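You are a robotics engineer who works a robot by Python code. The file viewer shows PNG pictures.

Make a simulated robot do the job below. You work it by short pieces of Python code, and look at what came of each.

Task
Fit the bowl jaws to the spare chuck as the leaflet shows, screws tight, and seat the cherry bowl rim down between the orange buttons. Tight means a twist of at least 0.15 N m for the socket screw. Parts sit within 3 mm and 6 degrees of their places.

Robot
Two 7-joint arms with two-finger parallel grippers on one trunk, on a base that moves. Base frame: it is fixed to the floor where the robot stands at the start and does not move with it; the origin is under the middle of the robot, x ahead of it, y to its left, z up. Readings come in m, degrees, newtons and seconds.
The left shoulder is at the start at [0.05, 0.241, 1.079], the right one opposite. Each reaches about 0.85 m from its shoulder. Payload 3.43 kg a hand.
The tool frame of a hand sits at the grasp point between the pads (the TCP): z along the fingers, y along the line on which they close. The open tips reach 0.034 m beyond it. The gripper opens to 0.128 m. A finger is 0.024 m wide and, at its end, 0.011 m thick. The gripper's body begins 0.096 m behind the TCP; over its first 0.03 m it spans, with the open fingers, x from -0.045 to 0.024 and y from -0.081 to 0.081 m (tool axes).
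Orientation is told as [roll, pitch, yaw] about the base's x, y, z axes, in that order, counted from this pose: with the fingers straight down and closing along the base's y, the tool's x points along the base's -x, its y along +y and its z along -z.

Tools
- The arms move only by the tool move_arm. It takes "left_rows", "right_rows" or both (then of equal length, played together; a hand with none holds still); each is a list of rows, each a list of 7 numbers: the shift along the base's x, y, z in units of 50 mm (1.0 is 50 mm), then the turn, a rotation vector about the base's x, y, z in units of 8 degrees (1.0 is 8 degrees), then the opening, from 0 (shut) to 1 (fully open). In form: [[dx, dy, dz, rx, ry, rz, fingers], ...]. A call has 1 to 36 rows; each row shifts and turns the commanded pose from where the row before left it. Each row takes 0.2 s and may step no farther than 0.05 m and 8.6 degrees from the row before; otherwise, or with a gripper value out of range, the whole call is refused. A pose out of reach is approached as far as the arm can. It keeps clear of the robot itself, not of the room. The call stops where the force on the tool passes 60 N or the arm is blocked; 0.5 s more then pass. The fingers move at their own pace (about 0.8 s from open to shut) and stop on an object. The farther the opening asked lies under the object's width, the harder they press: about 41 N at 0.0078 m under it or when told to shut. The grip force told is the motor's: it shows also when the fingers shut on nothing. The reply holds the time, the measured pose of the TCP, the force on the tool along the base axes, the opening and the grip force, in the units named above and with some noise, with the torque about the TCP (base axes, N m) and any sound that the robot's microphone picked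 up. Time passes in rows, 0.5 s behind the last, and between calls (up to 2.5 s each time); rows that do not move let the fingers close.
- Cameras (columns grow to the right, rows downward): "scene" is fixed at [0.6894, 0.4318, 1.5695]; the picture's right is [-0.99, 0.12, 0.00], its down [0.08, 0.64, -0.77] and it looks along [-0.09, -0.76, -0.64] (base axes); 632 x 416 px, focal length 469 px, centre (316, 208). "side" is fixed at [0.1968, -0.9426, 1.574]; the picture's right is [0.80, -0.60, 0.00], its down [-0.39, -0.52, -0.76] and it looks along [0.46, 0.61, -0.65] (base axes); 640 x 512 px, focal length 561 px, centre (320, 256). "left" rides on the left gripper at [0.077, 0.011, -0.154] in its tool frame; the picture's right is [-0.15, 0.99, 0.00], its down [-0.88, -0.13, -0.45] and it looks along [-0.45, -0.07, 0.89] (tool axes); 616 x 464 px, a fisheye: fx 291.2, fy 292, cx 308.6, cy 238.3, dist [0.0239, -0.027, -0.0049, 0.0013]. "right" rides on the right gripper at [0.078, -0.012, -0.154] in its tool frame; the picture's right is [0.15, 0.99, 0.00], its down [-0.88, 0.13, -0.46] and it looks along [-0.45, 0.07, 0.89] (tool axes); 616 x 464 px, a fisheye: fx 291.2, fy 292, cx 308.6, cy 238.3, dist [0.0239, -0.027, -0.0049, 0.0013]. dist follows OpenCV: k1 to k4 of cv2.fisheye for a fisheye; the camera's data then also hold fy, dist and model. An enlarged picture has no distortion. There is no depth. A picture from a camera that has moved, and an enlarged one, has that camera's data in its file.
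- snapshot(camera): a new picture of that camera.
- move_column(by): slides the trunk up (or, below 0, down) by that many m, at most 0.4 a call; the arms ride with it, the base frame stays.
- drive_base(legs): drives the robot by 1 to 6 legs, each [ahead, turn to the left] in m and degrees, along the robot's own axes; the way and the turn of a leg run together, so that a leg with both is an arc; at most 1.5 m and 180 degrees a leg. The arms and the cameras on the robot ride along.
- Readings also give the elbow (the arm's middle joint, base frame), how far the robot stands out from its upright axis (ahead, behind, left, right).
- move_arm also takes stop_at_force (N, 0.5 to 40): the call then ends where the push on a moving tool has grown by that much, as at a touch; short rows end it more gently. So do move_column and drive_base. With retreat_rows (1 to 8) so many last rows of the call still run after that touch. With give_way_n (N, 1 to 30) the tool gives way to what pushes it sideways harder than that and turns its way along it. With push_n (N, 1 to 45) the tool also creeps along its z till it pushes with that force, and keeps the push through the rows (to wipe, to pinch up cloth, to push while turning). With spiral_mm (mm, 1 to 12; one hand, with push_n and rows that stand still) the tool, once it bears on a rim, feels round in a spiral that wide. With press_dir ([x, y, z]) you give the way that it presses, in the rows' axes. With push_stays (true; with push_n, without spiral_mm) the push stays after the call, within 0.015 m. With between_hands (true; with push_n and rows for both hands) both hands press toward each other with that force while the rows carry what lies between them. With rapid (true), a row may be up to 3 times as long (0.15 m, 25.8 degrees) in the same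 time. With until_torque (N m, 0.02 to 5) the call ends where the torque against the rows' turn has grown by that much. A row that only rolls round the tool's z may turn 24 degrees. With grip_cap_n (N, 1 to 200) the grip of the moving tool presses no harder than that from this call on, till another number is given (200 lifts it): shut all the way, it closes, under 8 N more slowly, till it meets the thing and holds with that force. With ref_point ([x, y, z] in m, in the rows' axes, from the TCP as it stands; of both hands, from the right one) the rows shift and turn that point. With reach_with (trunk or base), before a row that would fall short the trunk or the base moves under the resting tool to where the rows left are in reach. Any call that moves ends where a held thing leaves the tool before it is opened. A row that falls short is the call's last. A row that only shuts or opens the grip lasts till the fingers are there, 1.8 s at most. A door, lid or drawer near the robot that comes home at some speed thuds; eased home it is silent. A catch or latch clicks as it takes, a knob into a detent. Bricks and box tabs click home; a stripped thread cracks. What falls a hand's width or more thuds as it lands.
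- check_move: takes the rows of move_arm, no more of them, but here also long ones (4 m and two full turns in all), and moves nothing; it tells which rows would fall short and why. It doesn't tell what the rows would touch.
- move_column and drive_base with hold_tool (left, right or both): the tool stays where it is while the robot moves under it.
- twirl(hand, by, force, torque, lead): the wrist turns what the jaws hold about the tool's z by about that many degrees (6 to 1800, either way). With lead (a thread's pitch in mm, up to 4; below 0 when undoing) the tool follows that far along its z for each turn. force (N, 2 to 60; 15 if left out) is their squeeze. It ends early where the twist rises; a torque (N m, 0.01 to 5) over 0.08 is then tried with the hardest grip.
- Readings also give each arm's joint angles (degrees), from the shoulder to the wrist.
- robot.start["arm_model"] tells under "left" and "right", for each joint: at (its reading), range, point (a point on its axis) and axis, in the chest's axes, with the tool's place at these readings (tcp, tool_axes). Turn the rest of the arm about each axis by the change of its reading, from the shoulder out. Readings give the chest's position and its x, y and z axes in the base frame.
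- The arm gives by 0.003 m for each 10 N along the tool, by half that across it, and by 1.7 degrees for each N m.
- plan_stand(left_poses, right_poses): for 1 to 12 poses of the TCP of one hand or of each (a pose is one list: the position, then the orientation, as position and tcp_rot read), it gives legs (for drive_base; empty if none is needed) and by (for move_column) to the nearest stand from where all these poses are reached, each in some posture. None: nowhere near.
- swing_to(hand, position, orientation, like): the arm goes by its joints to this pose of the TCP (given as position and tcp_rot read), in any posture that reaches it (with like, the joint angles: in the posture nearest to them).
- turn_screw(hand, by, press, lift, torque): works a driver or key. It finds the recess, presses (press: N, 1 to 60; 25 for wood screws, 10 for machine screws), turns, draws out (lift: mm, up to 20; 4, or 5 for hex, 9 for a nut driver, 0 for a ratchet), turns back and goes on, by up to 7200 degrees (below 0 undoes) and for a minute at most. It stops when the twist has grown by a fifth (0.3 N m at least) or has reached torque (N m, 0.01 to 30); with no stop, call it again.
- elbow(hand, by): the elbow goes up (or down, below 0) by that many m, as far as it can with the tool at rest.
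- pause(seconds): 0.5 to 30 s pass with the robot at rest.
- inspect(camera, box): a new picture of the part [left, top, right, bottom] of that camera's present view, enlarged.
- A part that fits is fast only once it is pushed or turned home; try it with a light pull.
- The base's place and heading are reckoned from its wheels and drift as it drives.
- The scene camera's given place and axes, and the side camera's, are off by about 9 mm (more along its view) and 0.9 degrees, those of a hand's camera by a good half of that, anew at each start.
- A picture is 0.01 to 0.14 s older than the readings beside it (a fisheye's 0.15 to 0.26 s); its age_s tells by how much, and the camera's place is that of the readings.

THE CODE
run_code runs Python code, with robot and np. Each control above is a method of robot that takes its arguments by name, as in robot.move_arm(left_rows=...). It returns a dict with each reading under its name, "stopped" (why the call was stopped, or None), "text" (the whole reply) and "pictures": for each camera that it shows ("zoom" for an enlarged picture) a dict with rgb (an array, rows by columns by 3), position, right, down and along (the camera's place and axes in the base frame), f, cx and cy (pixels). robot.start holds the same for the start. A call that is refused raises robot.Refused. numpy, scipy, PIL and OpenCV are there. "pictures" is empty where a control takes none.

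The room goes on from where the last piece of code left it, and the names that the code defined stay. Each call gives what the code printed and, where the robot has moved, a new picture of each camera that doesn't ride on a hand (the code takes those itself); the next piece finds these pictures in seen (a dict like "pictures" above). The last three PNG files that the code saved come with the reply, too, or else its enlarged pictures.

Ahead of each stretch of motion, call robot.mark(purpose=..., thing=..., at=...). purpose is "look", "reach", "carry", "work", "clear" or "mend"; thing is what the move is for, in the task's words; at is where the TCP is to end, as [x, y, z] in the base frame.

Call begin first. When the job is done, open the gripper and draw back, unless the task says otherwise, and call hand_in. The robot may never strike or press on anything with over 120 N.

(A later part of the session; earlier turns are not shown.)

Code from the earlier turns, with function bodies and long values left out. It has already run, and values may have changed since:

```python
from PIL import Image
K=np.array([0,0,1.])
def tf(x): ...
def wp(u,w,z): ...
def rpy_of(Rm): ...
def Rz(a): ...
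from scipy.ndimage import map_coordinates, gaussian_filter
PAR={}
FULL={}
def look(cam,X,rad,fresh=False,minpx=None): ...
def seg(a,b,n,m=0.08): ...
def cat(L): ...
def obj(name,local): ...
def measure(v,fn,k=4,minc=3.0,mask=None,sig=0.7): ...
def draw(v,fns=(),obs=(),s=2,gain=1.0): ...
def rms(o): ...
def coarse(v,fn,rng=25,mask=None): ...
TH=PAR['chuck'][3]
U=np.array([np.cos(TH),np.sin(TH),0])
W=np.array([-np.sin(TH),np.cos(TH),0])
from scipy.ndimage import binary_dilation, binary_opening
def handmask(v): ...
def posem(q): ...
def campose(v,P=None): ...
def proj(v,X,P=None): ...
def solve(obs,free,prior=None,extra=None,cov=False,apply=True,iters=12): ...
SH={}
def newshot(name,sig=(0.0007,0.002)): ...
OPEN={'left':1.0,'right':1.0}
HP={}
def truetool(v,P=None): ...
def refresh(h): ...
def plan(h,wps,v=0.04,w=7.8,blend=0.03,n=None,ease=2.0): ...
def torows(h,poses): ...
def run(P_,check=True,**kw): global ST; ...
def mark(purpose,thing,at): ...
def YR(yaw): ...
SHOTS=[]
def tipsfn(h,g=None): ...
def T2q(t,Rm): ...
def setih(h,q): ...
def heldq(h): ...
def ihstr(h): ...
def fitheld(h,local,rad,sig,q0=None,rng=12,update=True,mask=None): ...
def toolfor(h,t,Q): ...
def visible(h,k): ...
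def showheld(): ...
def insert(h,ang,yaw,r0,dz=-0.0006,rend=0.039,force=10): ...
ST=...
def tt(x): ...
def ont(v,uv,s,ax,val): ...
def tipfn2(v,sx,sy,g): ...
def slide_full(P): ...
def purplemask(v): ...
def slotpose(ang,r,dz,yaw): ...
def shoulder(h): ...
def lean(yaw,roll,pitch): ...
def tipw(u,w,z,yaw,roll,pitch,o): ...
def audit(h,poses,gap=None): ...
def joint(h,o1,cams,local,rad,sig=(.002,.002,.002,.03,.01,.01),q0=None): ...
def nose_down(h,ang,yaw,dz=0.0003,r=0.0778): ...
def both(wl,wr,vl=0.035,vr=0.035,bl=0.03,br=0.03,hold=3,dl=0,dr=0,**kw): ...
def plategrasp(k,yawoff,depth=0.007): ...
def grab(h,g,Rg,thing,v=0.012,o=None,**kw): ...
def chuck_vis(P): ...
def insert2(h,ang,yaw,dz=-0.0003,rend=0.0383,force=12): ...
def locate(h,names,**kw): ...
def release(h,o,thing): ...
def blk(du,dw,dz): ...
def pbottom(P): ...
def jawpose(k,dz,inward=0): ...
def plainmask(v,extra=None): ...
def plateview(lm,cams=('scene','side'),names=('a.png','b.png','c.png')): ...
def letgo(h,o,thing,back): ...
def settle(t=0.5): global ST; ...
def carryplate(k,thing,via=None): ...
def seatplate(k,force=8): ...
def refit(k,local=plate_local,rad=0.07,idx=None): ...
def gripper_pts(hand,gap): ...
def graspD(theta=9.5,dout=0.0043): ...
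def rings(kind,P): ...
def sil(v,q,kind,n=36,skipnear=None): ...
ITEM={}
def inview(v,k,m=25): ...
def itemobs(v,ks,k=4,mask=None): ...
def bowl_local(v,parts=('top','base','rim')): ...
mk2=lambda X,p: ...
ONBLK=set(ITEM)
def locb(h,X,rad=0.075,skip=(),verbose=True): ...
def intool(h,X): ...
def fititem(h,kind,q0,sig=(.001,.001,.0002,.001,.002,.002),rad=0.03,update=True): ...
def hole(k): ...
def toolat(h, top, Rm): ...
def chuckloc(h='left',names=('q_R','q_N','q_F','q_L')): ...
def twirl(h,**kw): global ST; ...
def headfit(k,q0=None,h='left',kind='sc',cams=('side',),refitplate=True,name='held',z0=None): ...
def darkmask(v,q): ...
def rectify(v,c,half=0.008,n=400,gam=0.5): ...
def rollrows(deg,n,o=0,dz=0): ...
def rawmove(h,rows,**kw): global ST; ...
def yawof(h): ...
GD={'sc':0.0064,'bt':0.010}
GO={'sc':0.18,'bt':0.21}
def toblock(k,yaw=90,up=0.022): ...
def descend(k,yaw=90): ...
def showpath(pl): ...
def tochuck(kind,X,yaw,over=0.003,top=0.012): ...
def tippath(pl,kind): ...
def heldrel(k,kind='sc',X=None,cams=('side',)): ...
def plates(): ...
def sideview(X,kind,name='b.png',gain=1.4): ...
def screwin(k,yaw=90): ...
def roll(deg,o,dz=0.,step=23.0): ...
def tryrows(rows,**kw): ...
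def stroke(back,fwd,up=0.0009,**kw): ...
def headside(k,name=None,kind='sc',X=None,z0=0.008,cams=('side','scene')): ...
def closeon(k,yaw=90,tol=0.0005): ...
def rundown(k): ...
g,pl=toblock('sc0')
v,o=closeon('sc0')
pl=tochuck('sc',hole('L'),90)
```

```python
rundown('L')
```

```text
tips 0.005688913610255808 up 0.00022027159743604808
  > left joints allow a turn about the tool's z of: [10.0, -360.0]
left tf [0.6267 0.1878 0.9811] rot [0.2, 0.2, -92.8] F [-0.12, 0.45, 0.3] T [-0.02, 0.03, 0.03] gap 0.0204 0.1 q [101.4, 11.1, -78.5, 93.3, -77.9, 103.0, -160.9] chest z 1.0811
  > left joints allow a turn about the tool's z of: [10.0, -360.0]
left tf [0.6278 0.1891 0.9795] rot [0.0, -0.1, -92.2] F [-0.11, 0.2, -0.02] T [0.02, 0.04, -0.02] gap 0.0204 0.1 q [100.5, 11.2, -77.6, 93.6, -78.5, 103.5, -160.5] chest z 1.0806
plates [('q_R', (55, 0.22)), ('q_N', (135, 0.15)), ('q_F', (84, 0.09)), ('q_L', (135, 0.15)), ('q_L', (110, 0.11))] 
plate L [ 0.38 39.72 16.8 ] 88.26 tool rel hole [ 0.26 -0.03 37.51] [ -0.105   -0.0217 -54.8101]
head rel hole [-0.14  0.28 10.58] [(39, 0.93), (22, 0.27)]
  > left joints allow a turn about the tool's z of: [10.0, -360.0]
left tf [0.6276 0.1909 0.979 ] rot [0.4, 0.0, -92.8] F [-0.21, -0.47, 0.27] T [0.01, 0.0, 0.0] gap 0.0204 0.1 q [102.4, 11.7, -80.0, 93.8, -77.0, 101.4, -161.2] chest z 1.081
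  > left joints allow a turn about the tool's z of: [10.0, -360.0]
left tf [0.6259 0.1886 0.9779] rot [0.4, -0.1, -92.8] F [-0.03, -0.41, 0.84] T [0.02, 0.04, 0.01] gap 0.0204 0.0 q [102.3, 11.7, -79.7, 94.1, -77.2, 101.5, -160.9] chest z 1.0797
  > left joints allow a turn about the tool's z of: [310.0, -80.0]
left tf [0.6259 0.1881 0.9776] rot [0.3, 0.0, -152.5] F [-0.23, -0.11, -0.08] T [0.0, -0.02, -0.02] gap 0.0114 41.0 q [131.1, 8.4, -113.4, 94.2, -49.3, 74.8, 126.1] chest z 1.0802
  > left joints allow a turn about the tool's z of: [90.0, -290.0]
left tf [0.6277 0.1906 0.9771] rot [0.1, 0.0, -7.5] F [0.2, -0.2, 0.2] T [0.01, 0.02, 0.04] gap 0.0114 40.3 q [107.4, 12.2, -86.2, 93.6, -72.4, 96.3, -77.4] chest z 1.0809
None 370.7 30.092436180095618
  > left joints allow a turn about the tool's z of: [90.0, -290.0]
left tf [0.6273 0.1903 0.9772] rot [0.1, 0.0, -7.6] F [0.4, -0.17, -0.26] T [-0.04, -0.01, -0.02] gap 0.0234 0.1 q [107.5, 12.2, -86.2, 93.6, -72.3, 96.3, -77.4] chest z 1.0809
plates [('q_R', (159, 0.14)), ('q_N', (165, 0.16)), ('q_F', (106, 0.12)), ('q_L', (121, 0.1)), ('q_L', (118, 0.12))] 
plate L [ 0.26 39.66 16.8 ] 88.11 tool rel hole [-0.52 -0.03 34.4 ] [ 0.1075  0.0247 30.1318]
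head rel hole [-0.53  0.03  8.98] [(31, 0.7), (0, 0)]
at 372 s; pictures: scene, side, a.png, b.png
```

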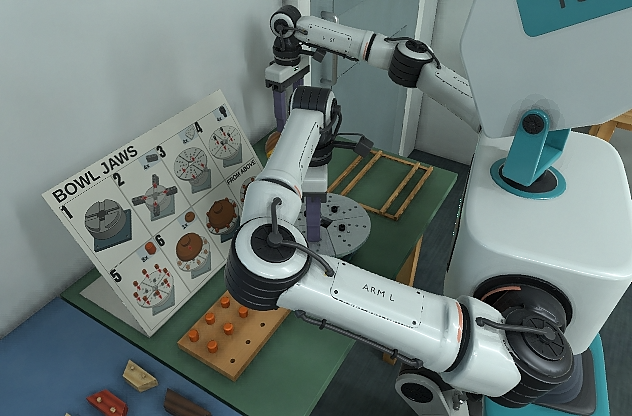

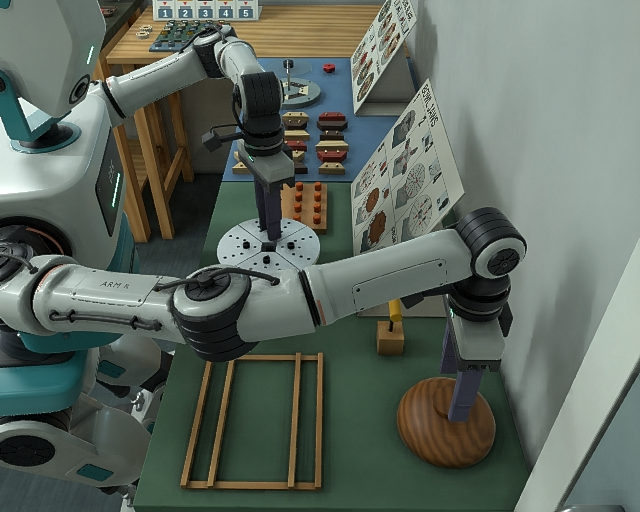

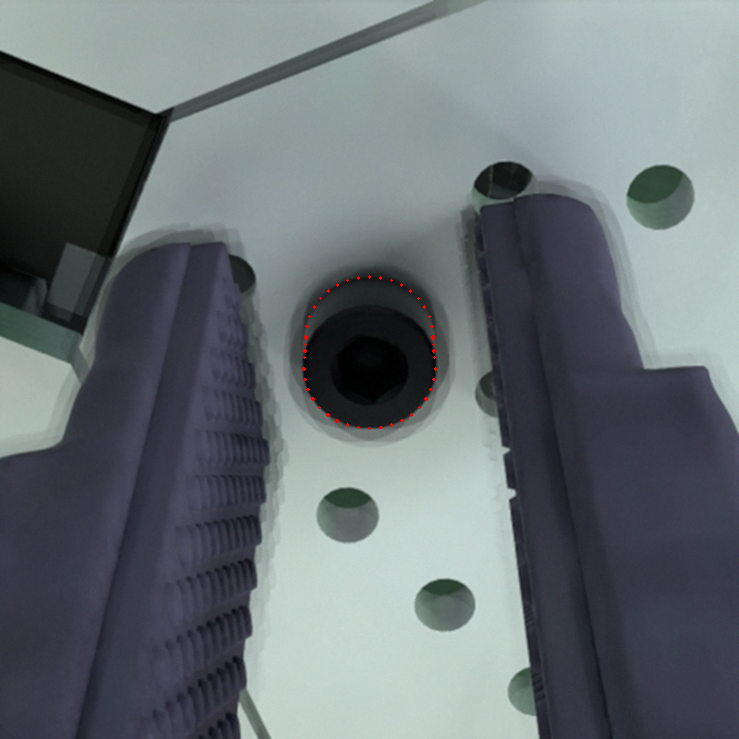

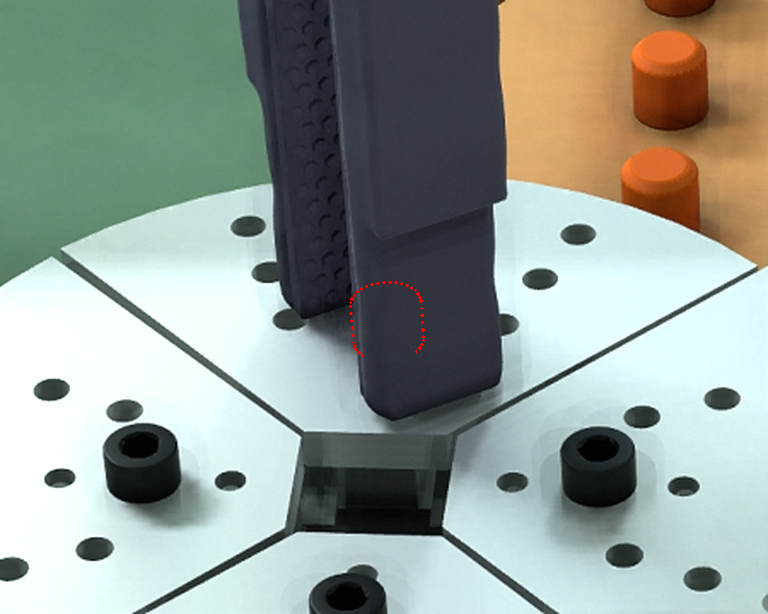

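```python
def toblock(k,yaw=90,up=0.022,end=0.004):
    kind=ITEM[k]; g=PAR[k][:3]+K*(0.034-GD[kind]); p,Rm=HP['left']; y0=yawof('left'); o=GO[kind]
    zt=PAR['q_R'][2]+0.034+up; pe=tf(p); ge=tf(g)
    w_edge=max(0.275,pe[1]+0.02); f=(w_edge-pe[1])/(ge[1]-pe[1]); pm=wp(pe[0]+(ge[0]-pe[0])*f,w_edge,zt)
    wps=[(np.r_[p[:2],zt],YR(y0+(yaw-y0)*0.05),OPEN['left']),(pm,YR(y0+(yaw-y0)*0.5),o),(g+K*max(0.04,end+0.015),YR(yaw),o),(g+K*end,YR(yaw),o)]
    return g,plan('left',wps,v=0.04,blend=[0.012,0.03,0.03],ease=2.5)
g,pl=toblock('bt13',end=0.024); audit('left',pl[-4:])
mark('clear','socket screw',pl[-1][0])
run({'left':pl+[pl[-1]]})
for k in 'RNFL': refit('q_'+k,idx=[0,1,3]); headside(k)
KC=wp(0.837,0.0,0.93)
vk1=look('side',KC,0.06,fresh=True); vk2=look('scene',KC,0.06,fresh=True); vk3=look('right',KC,0.07)
draw(vk1,gain=1.5).save('a.png'); draw(vk2,gain=1.5).save('b.png'); draw(vk3,gain=1.5).save('c.png')
```

```text
0 [0.693 0.402 0.927] reach 0.469 [(('tip', 'leaf'), 92), (('fing', 'leaf'), 105)]
1 [0.704 0.435 0.917] reach 0.480 [(('tip', 'leaf'), 79), (('fing', 'leaf'), 92)]
2 [0.709 0.453 0.904] reach 0.486 [(('tip', 'leaf'), 68), (('fing', 'leaf'), 81)]
3 [0.709 0.453 0.896] reach 0.484 [(('tip', 'leaf'), 64), (('fing', 'leaf'), 77)]
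  > left joints allow a turn about the tool's z of: [110.0, -230.0]
left tf [0.7086 0.4515 0.9305] rot [0.3, 0.2, 52.7] F [-0.7, -0.4, -0.1] T [0.02, 0.0, -0.02] gap 0.0265 0.0 q [103.4, 40.1, -95.3, 82.6, -79.9, 94.8, -57.7] chest z 1.082
  miss mm [-0.49 -0.14 -0.02] deg [-0.09  0.35  0.33]
q_R scene (159, 0.11) (159, 0.14)
q_R side (126, 0.14) (126, 0.14)
q_R [ -0.0964 -40.2233  16.8118] -92.27095980507852 [ 0.0759 -0.0749]
h_R rel hole [-0.02 -0.01  7.74] [(34, 0.47), (37, 0.32)]
q_N scene (162, 0.12) (162, 0.13)
q_N side (157, 0.09) (157, 0.08)
q_N [-39.7032   0.3587  16.8342] 179.07775672269656 [0.0291 0.0311]
h_N rel hole [-0.17 -0.23  7.77] [(37, 0.39), (37, 0.2)]
q_F scene (160, 0.1) (160, 0.12)
q_F side (159, 0.11) (159, 0.11)
q_F [39.6783 -0.2951 16.766 ] -1.6792303853982935 [0.0497 0.0291]
h_F rel hole [0.28 0.04 7.88] [(37, 0.36), (37, 0.16)]
q_L scene (160, 0.14) (160, 0.17)
q_L side (157, 0.1) (157, 0.11)
q_L [ 0.2846 39.689  16.7992] 88.10532779867015 [0.0304 0.0263]
h_L rel hole [-0.06  0.3   7.81] [(35, 0.42), (37, 0.37)]
at 374 s; pictures: scene, side, a.png, b.png, c.png
```

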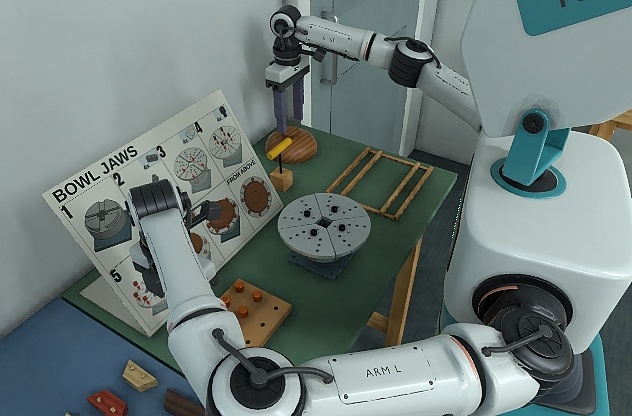

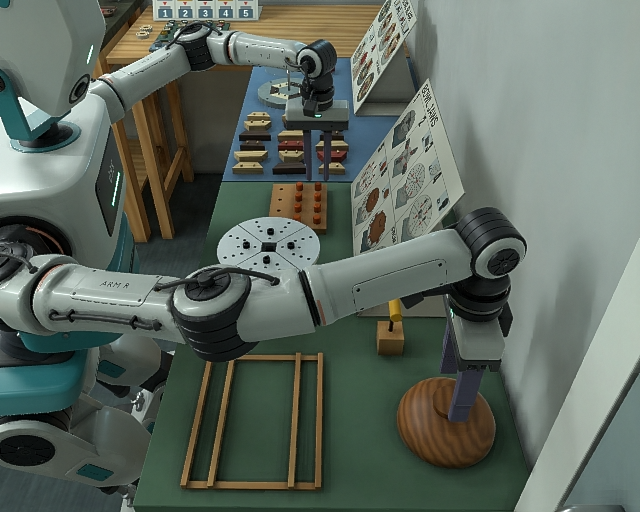

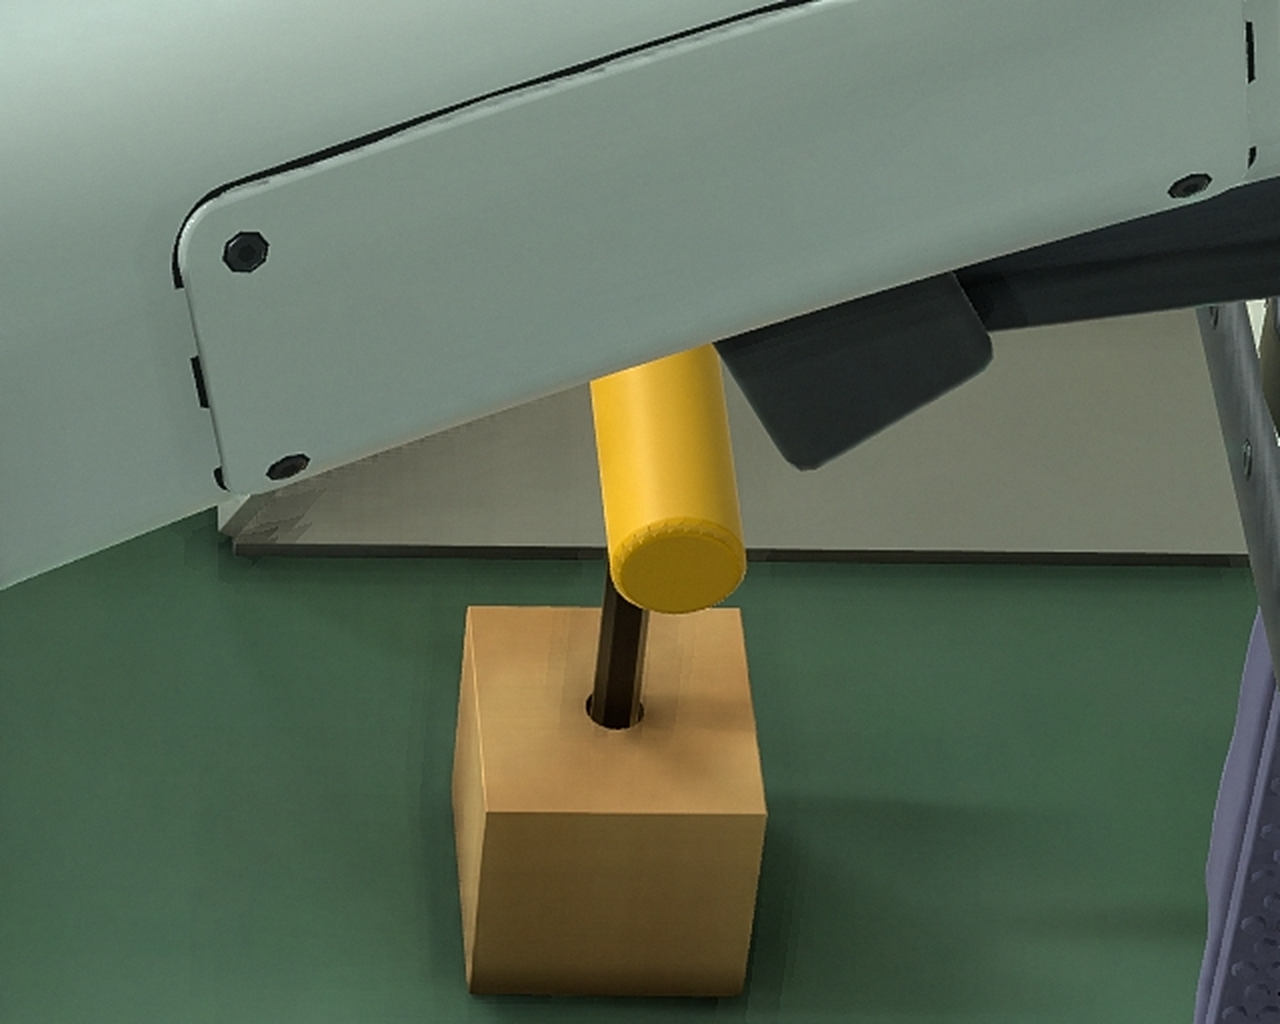

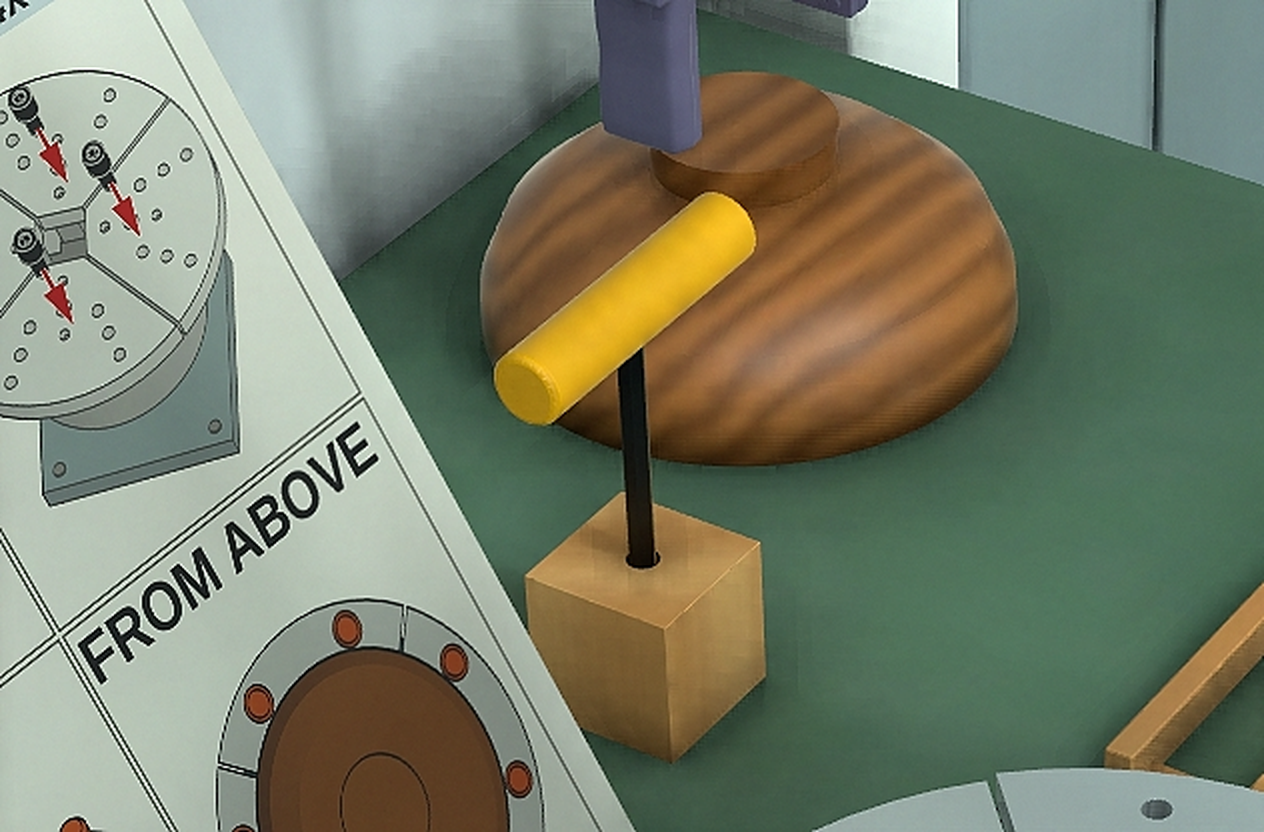

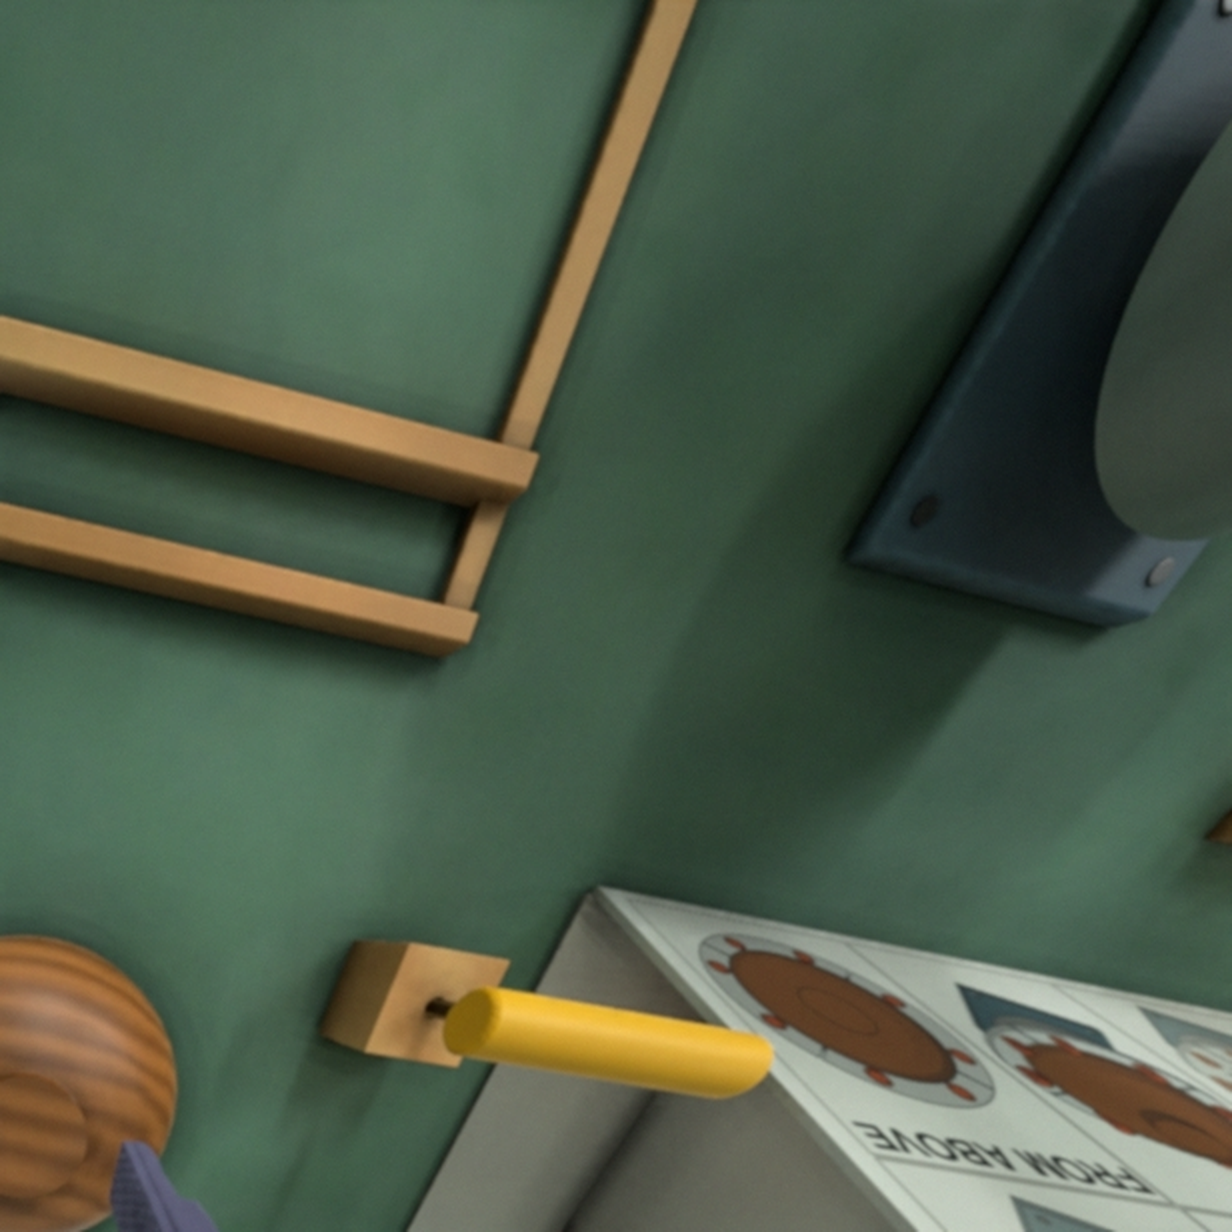

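```python
PAR['keyd']=np.array([0.009,0.040,0.003,0.100]); PAR['key']=np.r_[wp(0.837,0.0,0.960),TH+np.pi/2,0,0]
PAR['kb']=np.r_[wp(0.837,0.0,0.8894),TH,0,0]; PAR['kbd']=np.array([0.02,0.0042])
def key_local(v,q,zr=(-0.028,-0.064),xr=((-0.037,0.037),),ends=(1,-1),tip=False,handle=True):
    t,Q=posem(q); c=(campose(v)[0]-t)@Q; ph=np.arctan2(c[2],c[1]); d=np.hypot(c[1],c[2]); al=np.arccos(PAR['keyd'][0]/d)
    az=np.arctan2(c[1],c[0]); A=np.radians(30+60*np.arange(6)); sA=np.sin(A-az); ed=[A[np.argmax(sA)],A[np.argmin(sA)]]
    def local(P):
        r,l,s,L_=P['keyd']; out=[]
        if handle:
            for a in(ph+al,ph-al):
                for x0,x1 in xr: out.append(seg([x0,r*np.cos(a),r*np.sin(a)],[x1,r*np.cos(a),r*np.sin(a)],max(4,int((x1-x0)/0.004)),0.02))
            for e in ends:
                near=e*c[0]>l; a=ph+(np.pi if near else 0)+np.linspace(-1.2,1.2,11)
                out.append((np.c_[0*a+e*(l-0.0007),(r-0.0003)*np.cos(a),(r-0.0003)*np.sin(a)],np.c_[0*a,-np.sin(a),np.cos(a)]))
        R_=s/np.cos(np.pi/6)
        if zr:
            for a in ed: out.append(seg([R_*np.cos(a),R_*np.sin(a),zr[0]],[R_*np.cos(a),R_*np.sin(a),zr[1]],14,0.02))
        if tip:
            for a in A:
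                b=a+np.pi/3
                if np.cos(a+np.pi/6-az)>0.3: out.append(seg([R_*np.cos(a),R_*np.sin(a),-L_],[R_*np.cos(b),R_*np.sin(b),-L_],3,0.25))
        return cat(out)
    return local
def kb_local(P):
    a,r=P['kbd']; return cat([seg([-a,a,0],[a,a,0],8),seg([-a,-a,0],[a,-a,0],8),seg([a,-a,0],[a,a,0],8),seg([-a,-a,0],[-a,a,0],8)])
vk3['extra']=newshot('tk',(0.001,0.003))
m1=lambda X,p:p[:,1]>195
for kk in(8,5,3,2):
    obs=[measure(vk1,obj('key',key_local(vk1,PAR['key'],zr=(-0.05,-0.066),ends=(-1,))),kk,minc=3,mask=m1),measure(vk2,obj('key',key_local(vk2,PAR['key'])),min(kk,4),minc=3),measure(vk3,obj('key',key_local(vk3,PAR['key'],zr=None)),kk,minc=3)]
    ob2=[measure(v,obj('kb',kb_local),min(kk,5),minc=3) for v in(vk1,vk2,vk3)]
    solve(obs+ob2,{'key':None,'keyd':[0,1,2],'kb':[0,1,2,3],'kbd':[0],'tk':None},{'tk':(np.zeros(6),SH['tk'])})
print('key',tf(PAR['key'][:3]),np.degrees(PAR['key'][3]-TH),'axis(u,w)',tf(posem(PAR['key'])[1][:,2])[:2],PAR['keyd'],[rms(o) for o in obs+ob2])
print('kb',tf(PAR['kb'][:3]),np.degrees(PAR['kb'][3]-TH),PAR['kbd'])
for v,n in zip((vk1,vk2,vk3),'abc'): draw(v,[obj('key',key_local(v,PAR['key'])),obj('kb',kb_local)],gain=1.5,s=1.6).save(n+'.png')
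```

```text
key [0.8373 0.0001 0.9593] 89.91688233305241 axis(u,w) [ 0.     -0.0028] [0.009  0.0398 0.0029 0.1   ] [(54, 0.22), (86, 0.23), (58, 0.37), (29, 0.31), (30, 0.15), (28, 0.35)]
kb [0.8371 0.0001 0.8891] 0.12497932720496169 [0.02   0.0042]
at 374 s; pictures: a.png, b.png, c.png
```

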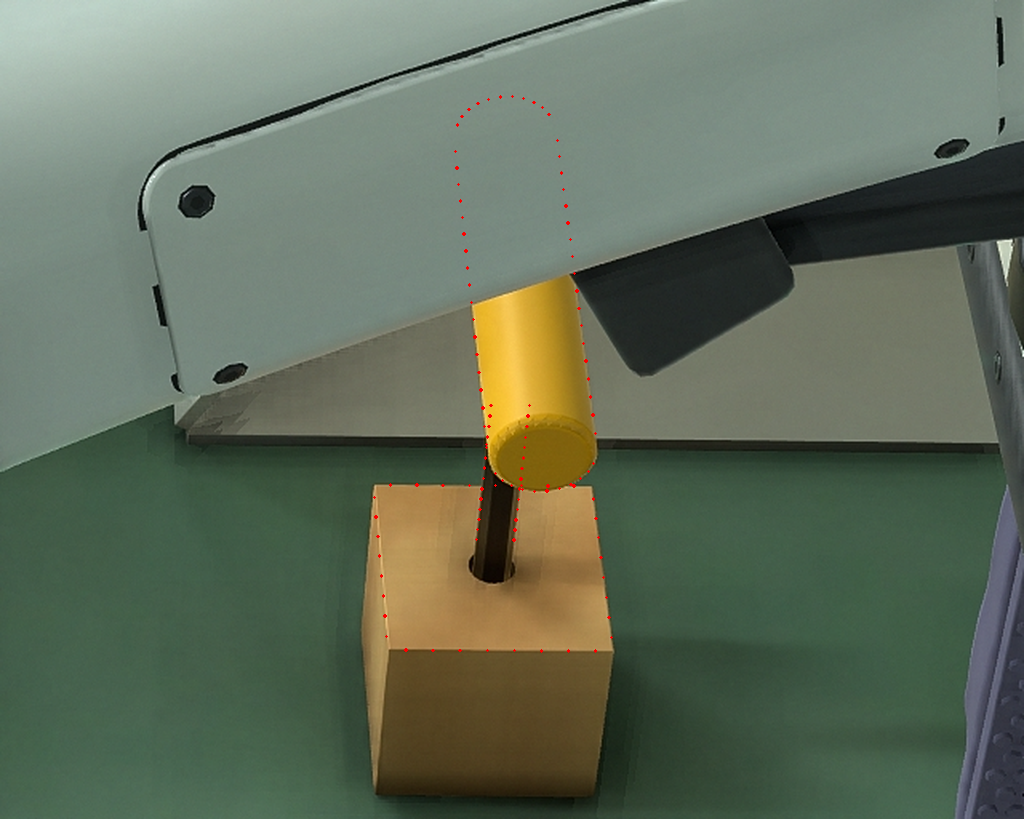

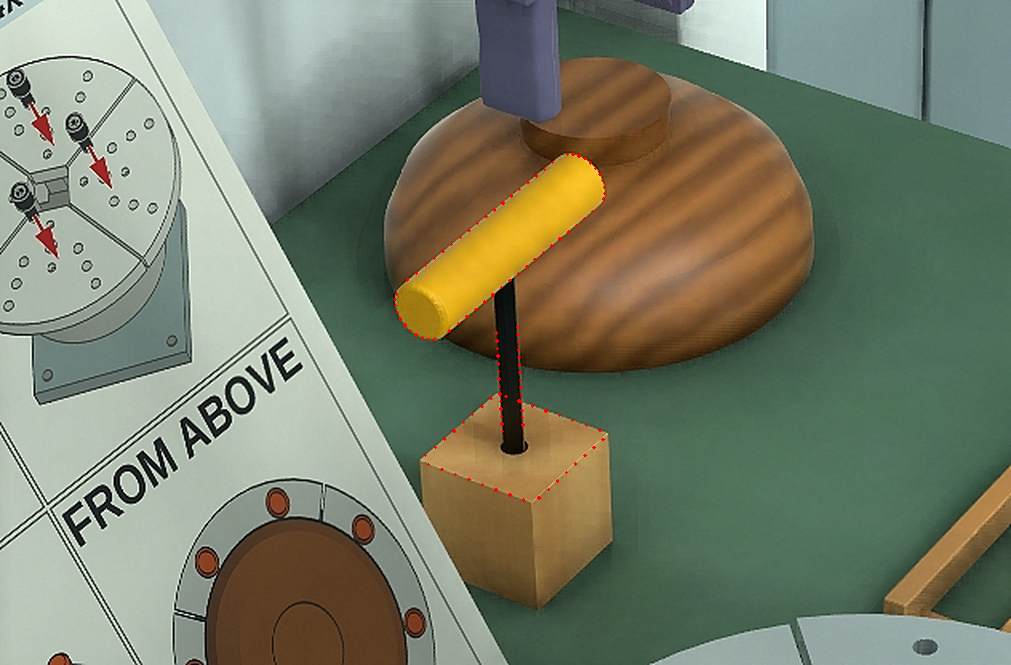

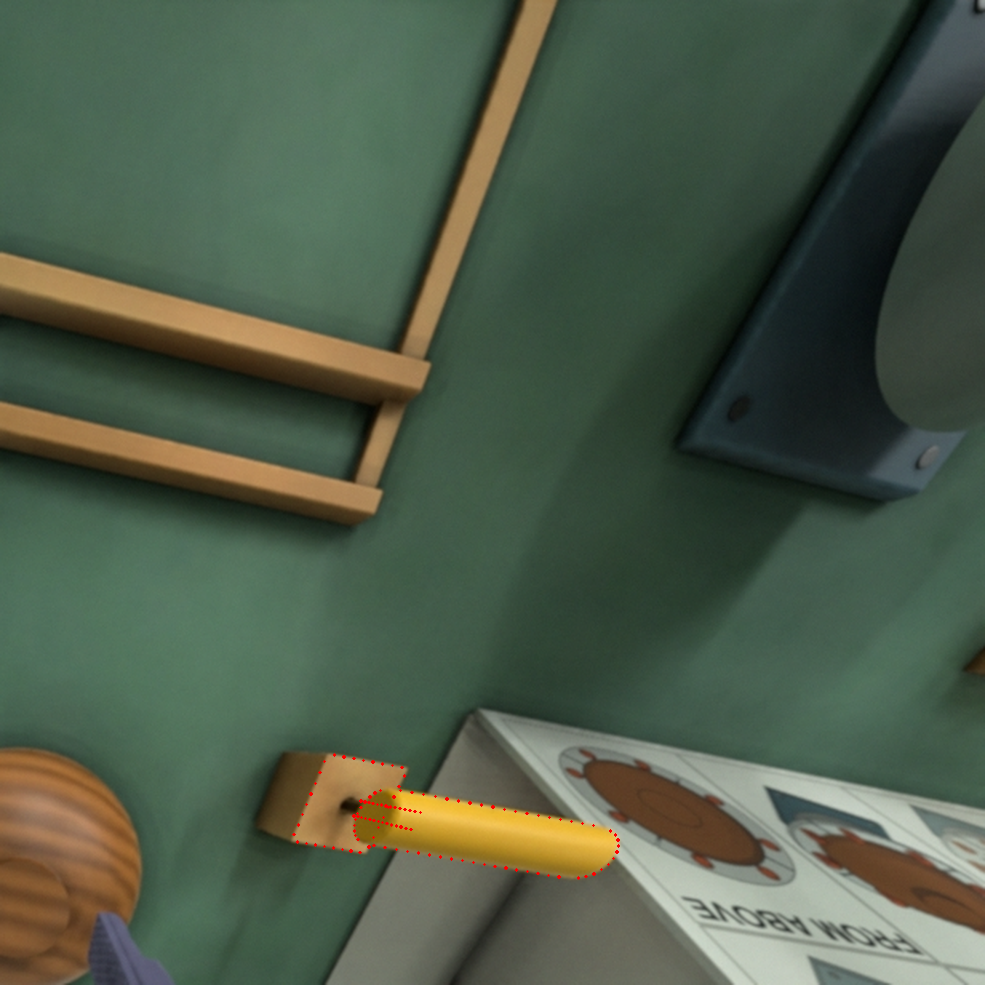

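```python
refresh('right'); p0,Rm=HP['right']
gk=PAR['key'][:3]+K*0.012; Rk=YR(-90)
wps=[(wp(0.875,-0.125,1.005),YR(-20),0.47),(gk+K*0.052-W*0.02,YR(-88),0.3),(gk+K*0.03,Rk,0.3),(gk+K*0.005,Rk,0.3)]
pl=plan('right',wps,v=0.035,blend=[0.04,0.02,0.015],ease=2.5); audit('right',pl)
print(robot.check_move(right_rows=torows('right',pl))['text'])
audit('right',[(gk+K*z,Rk,0.14) for z in(0,0.03,0.06,0.09)])
```

```text
0 [ 0.905 -0.148  0.928] reach 0.590 [(('tip', 'bowl'), 16), (('fing', 'bowl'), 54)]
1 [ 0.897 -0.142  0.939] reach 0.584 [(('tip', 'bowl'), 28), (('box', 'wall'), 61)]
2 [ 0.886 -0.133  0.955] reach 0.576 [(('tip', 'bowl'), 44), (('tip', 'key'), 57)]
3 [ 0.878 -0.123  0.964] reach 0.571 [(('tip', 'key'), 49), (('tip', 'bowl'), 55)]
4 [ 0.872 -0.112  0.97 ] reach 0.566 [(('tip', 'key'), 44), (('fing', 'key'), 59)]
5 [ 0.867 -0.102  0.974] reach 0.563 [(('tip', 'key'), 40), (('fing', 'key'), 58)]
6 [ 0.863 -0.091  0.977] reach 0.559 [(('tip', 'key'), 34), (('fing', 'key'), 56)]
7 [ 0.859 -0.08   0.979] reach 0.557 [(('tip', 'key'), 27), (('fing', 'key'), 54)]
8 [ 0.855 -0.069  0.981] reach 0.554 [(('tip', 'key'), 20), (('fing', 'key'), 53)]
9 [ 0.851 -0.058  0.983] reach 0.552 [(('tip', 'key'), 15), (('fing', 'key'), 51)]
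10 [ 0.847 -0.047  0.985] reach 0.550 [(('tip', 'key'), 15), (('fing', 'key'), 51)]
11 [ 0.843 -0.036  0.986] reach 0.548 [(('tip', 'key'), 17), (('fing', 'key'), 53)]
12 [ 0.839 -0.023  0.986] reach 0.546 [(('tip', 'key'), 16), (('fing', 'key'), 53)]
13 [ 0.837 -0.004  0.97 ] reach 0.542 [(('tip', 'key'), 1), (('fing', 'key'), 38)]
14 [0.837 0.    0.95 ] reach 0.538 [(('tip', 'key'), -5), (('fing', 'key'), 21)]
15 [0.837 0.    0.942] reach 0.536 [(('tip', 'key'), -5), (('fing', 'key'), 16)]
every row is in reach
0 [0.837 0.    0.937] reach 0.535 [(('tip', 'key'), -5), (('fing', 'key'), 5)]
1 [0.837 0.    0.967] reach 0.542 [(('tip', 'key'), -1), (('fing', 'key'), 33)]
2 [0.837 0.    0.997] reach 0.552 [(('tip', 'key'), 28), (('body', 'leaf'), 54)]
3 [0.837 0.    1.027] reach 0.563 [(('tip', 'key'), 58), (('tip', 'leaf'), 59)]
at 374 s; pictures: scene, side
```

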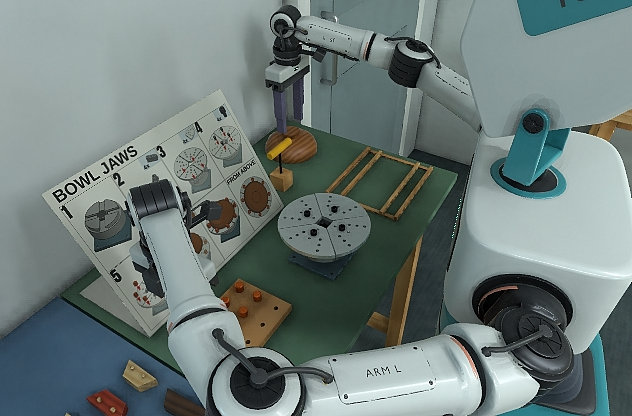

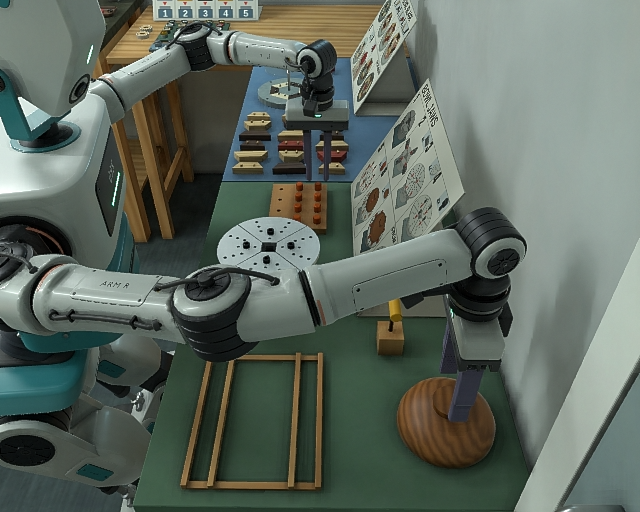

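```python
def lockey(verbose=True):
    v=look('right',PAR['key'][:3]-K*0.02,0.065); nm=newshot('shot%d'%len(SHOTS),(0.001,0.003)); v['extra']=nm; hm=handmask(v)
    fn=obj('key',key_local(v,PAR['key'],zr=None)); sh=coarse(v,fn,14,hm); pos,Rm=campose(v); dep=(PAR['key'][:3]-pos)@Rm[:,2]; PAR[nm][:3]=-Rm[:,:2]@sh*dep/v['f']
    for kk in(5,3,2):
        obs=[measure(v,obj('key',key_local(v,PAR['key'],zr=None)),kk,minc=3,mask=hm),measure(v,obj('kb',kb_local),kk,minc=3,mask=lambda X,p:hm(X,p)&notyellow(v)(X,p))]
        P,D=solve(obs,{nm:None},{nm:(np.zeros(6),SH[nm])},cov=True)
    SHOTS.append(dict(h='right',name=nm,obs=obs,vs={'k':v},st=ST)); FULL['right']['extra']=nm; HP['right']=truetool(v)
    print(nm,np.round(PAR[nm]*1000,2),'sd',np.round(D[nm]*1000,2),[rms(o) for o in obs],'\nkey in tool',np.round(intool('right',PAR['key'][:3])*1000,2),rpy_of(Rz(-np.degrees(TH))@HP['right'][1])); return v
def notyellow(v):
    im=gaussian_filter(v['rgb'].astype(float),(1.5,1.5,0)); pm=(im[...,2]<0.33*im[...,1])&(im[...,1]>0.66*im[...,0])
    pm=binary_dilation(binary_opening(pm,iterations=3),iterations=5); H,Wd=pm.shape
    return lambda X,p: ~pm[np.clip(p[:,1].astype(int),0,H-1),np.clip(p[:,0].astype(int),0,Wd-1)]
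mark('reach','hex key',gk)
run({'right':pl+[pl[-1]]*4})
v=lockey(); draw(v,[tipsfn('right'),obj('key',key_local(v,PAR['key'],zr=None)),obj('kb',kb_local)],gain=1.5,s=1.6).save('a.png')
v2=look('scene',KC,0.06,fresh=True); draw(v2,[tipsfn('right')],gain=1.5,s=1.6).save('b.png')
```

```text
  > right joints allow a turn about the tool's z of: [220.0, -120.0]
right tf [ 0.8374 -0.0013  0.9777] rot [-0.1, -0.2, -127.9] F [-0.34, -0.09, -0.41] T [0.01, 0.04, -0.04] gap 0.0383 0.1 q [105.1, 30.7, -91.6, 65.1, -80.8, 101.2, -44.2] chest z 1.082
  miss mm [0.22 0.49 1.02] deg [-0.13  0.12 -0.22]
shot79 [-1.49 -1.48 -0.73  5.37 -1.37  6.06] sd [0.17 0.17 0.17 0.95 0.81 0.81] [(55, 1.03), (20, 0.35)] 
key in tool [ 0.7  -0.03 16.87] [ -0.1419   0.1167 -89.8689]
at 379 s; pictures: scene, side, a.png, b.png
```

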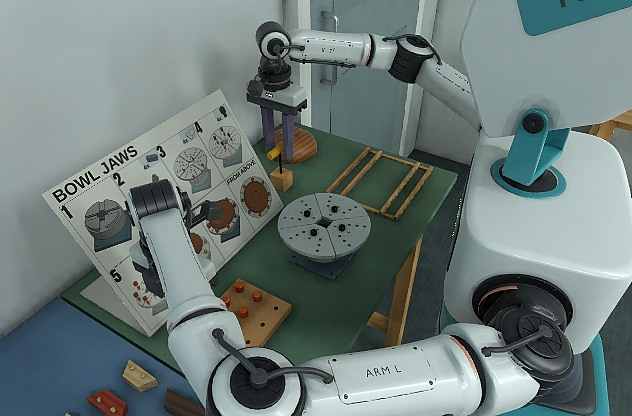

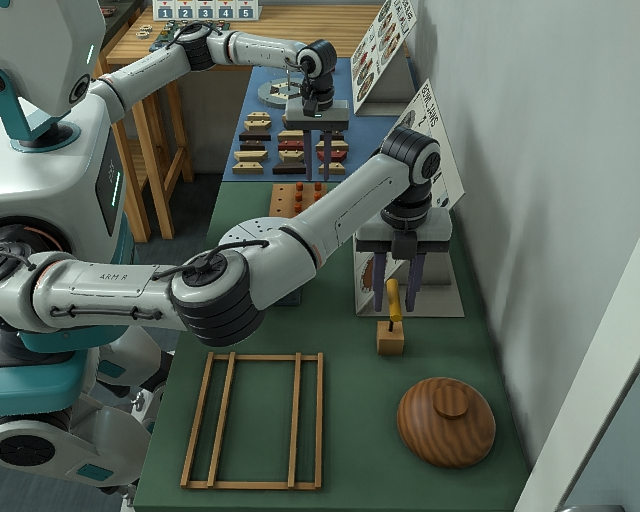

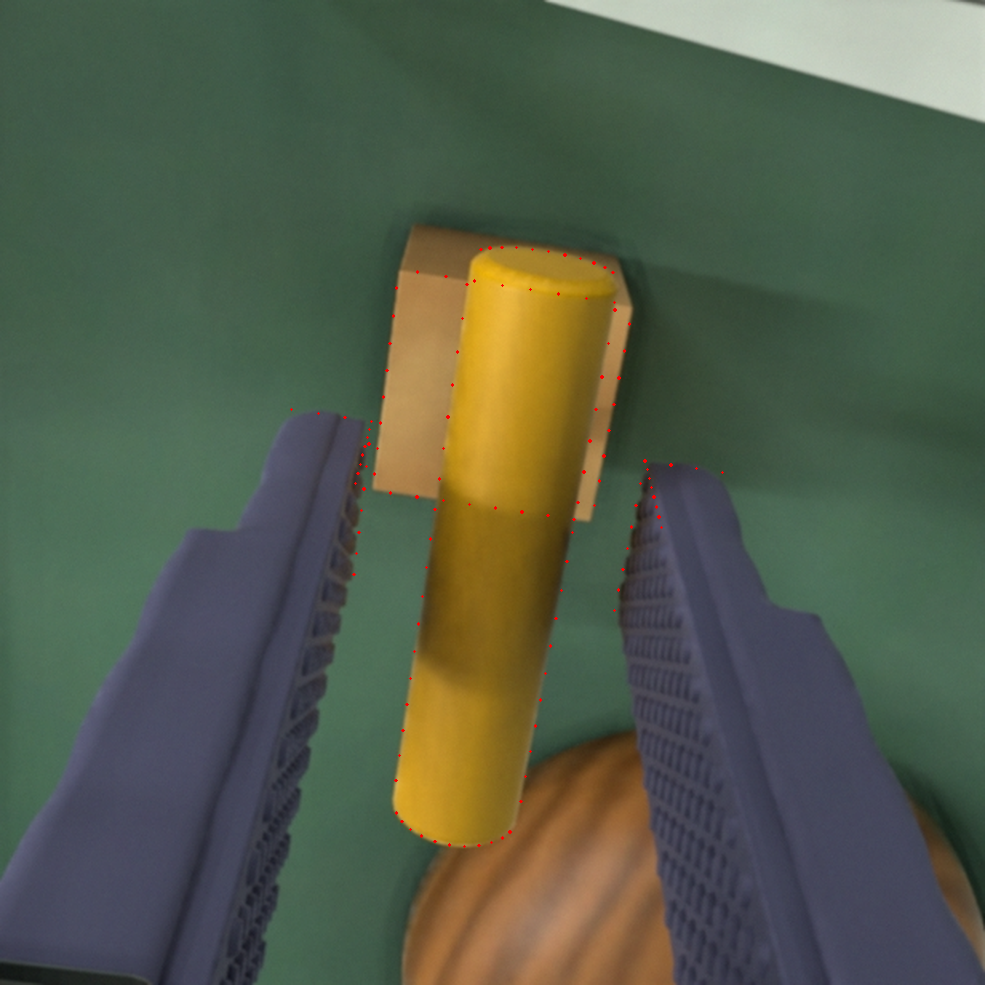

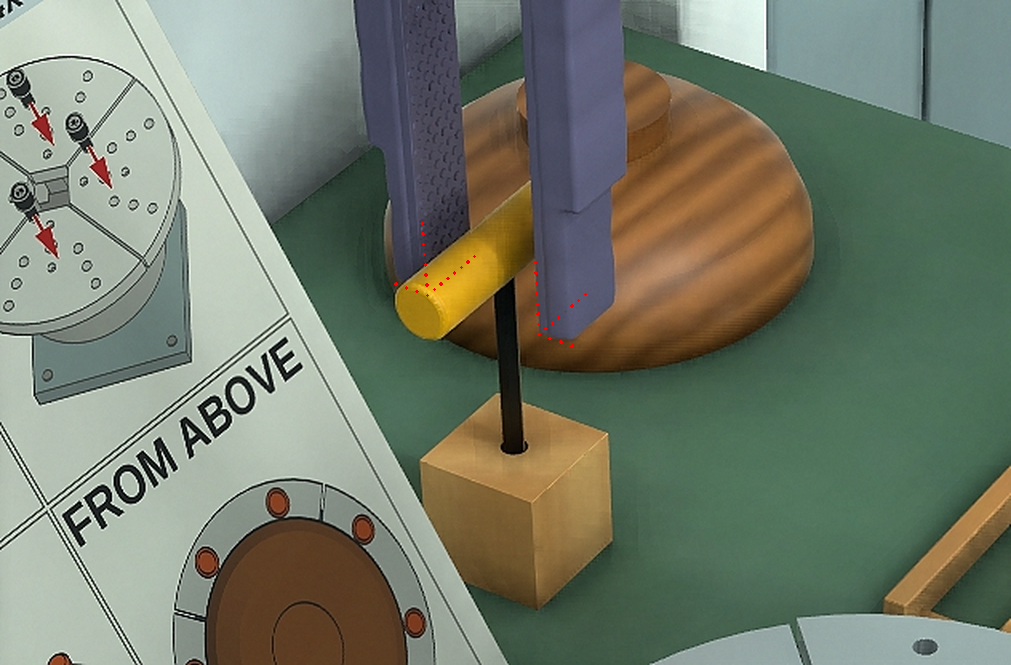

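```python
KEY0=PAR['key'].copy()
p=HP['right'][0]; gk2=gk-W*0.0002
run({'right':[((p+gk2)/2,Rk,0.3),(gk2,Rk,0.3),(gk2,Rk,0.3),(gk2,Rk,0)]})
def keyfit(cams=('scene','side'),zr=(-0.035,-0.066),tip=False,fitlen=False,hand=True):
    """key pose from the fixed cameras, hand pose from the key's handle in the hand camera"""
    vv=[look(c,PAR['key'][:3]-K*0.045,0.06,fresh=True) for c in cams]
    q0=PAR['key'].copy()
    for v in vv[:1]:
        fn=obj('key',key_local(v,PAR['key'],zr=zr)); sh=coarse(v,fn,10,purplemask(v)); pos,Rm=campose(v); dep=(PAR['key'][:3]-pos)@Rm[:,2]; PAR['key'][:3]+=Rm[:,:2]@sh*dep/v['f']
    for kk in(6,4,3,2):
        obs=[measure(v,obj('key',key_local(v,PAR['key'],zr=zr,tip=tip)),kk,minc=3,mask=purplemask(v)) for v in vv]
        fr={'key':None}
        if fitlen: fr['keyd']=[3]
        P,D=solve(obs,fr,{'key':(q0,np.array([.002,.002,.002,.02,.01,.01]))},cov=True)
    print('key',tf(PAR['key'][:3]),round(np.degrees(PAR['key'][3]-TH),2),'axis(u,w) deg',np.round(np.degrees(tf(posem(PAR['key'])[1][:,2])[:2]),2),[rms(o) for o in obs],'sd',np.round(D['key']*1000,2))
    return vv
vv=keyfit(); v=lockey(); setih('right',PAR['key']); print(ihstr('right'))
for v2,n in zip(vv,'ab'): draw(v2,[obj('key',key_local(v2,PAR['key'],zr=(-0.035,-0.066)))],gain=1.5,s=1.6).save(n+'.png')
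vs_=[look('scene',PAR['h_'+k][:3],0.02,minpx=18) for k in 'RNFL']
def rect2(v,c,half=0.008,n=300,top=70):
    s=np.linspace(-half,half,n); A,B=np.meshgrid(s,s); X=c+(-B).reshape(-1,1)*U+(-A).reshape(-1,1)*W
    p=proj(v,X); im=map_coordinates(gaussian_filter(v['rgb'].astype(float).mean(-1),0.8),[p[:,1]-.5,p[:,0]-.5],order=3,mode='nearest').reshape(n,n)
    return (np.clip(im/top,0,1)**0.6*255).astype(np.uint8)
Image.fromarray(np.hstack([rect2(v,PAR['h_'+k][:3]) for v,k in zip(vs_,'RNFL')])).save('c.png')
```

```text
> right joints allow a turn about the tool's z of: [220.0, -120.0]
right tf [0.8368 0.0004 0.9733] rot [0.0, -0.2, -127.9] F [0.09, -0.2, -0.04] T [0.03, -0.01, -0.02] gap 0.0167 41.2 q [104.7, 30.9, -91.7, 65.5, -81.0, 100.7, -44.0] chest z 1.082
  miss mm [0.5  0.22 2.38] deg [-0.1   0.12 -0.19]
key [0.8372 0.0001 0.9593] 89.87 axis(u,w) deg [-0.09 -0.2 ] [(60, 0.25), (65, 0.32)] sd [0.04 0.04 0.05 1.05 0.93 0.9 ]
shot80 [-0.7  -1.41 -1.8   5.91 -1.74 -2.22] sd [0.19 0.2  0.19 1.16 0.99 0.97] [(41, 0.85), (12, 0.13)] 
key in tool [ 0.6  -0.31 12.17] [ -0.1644   0.1776 -90.3173]
inhand [ 0.6  -0.31 12.17] rot [  -0.25   -0.02 -179.81]
at 380 s; pictures: scene, side, a.png, b.png, c.png
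```

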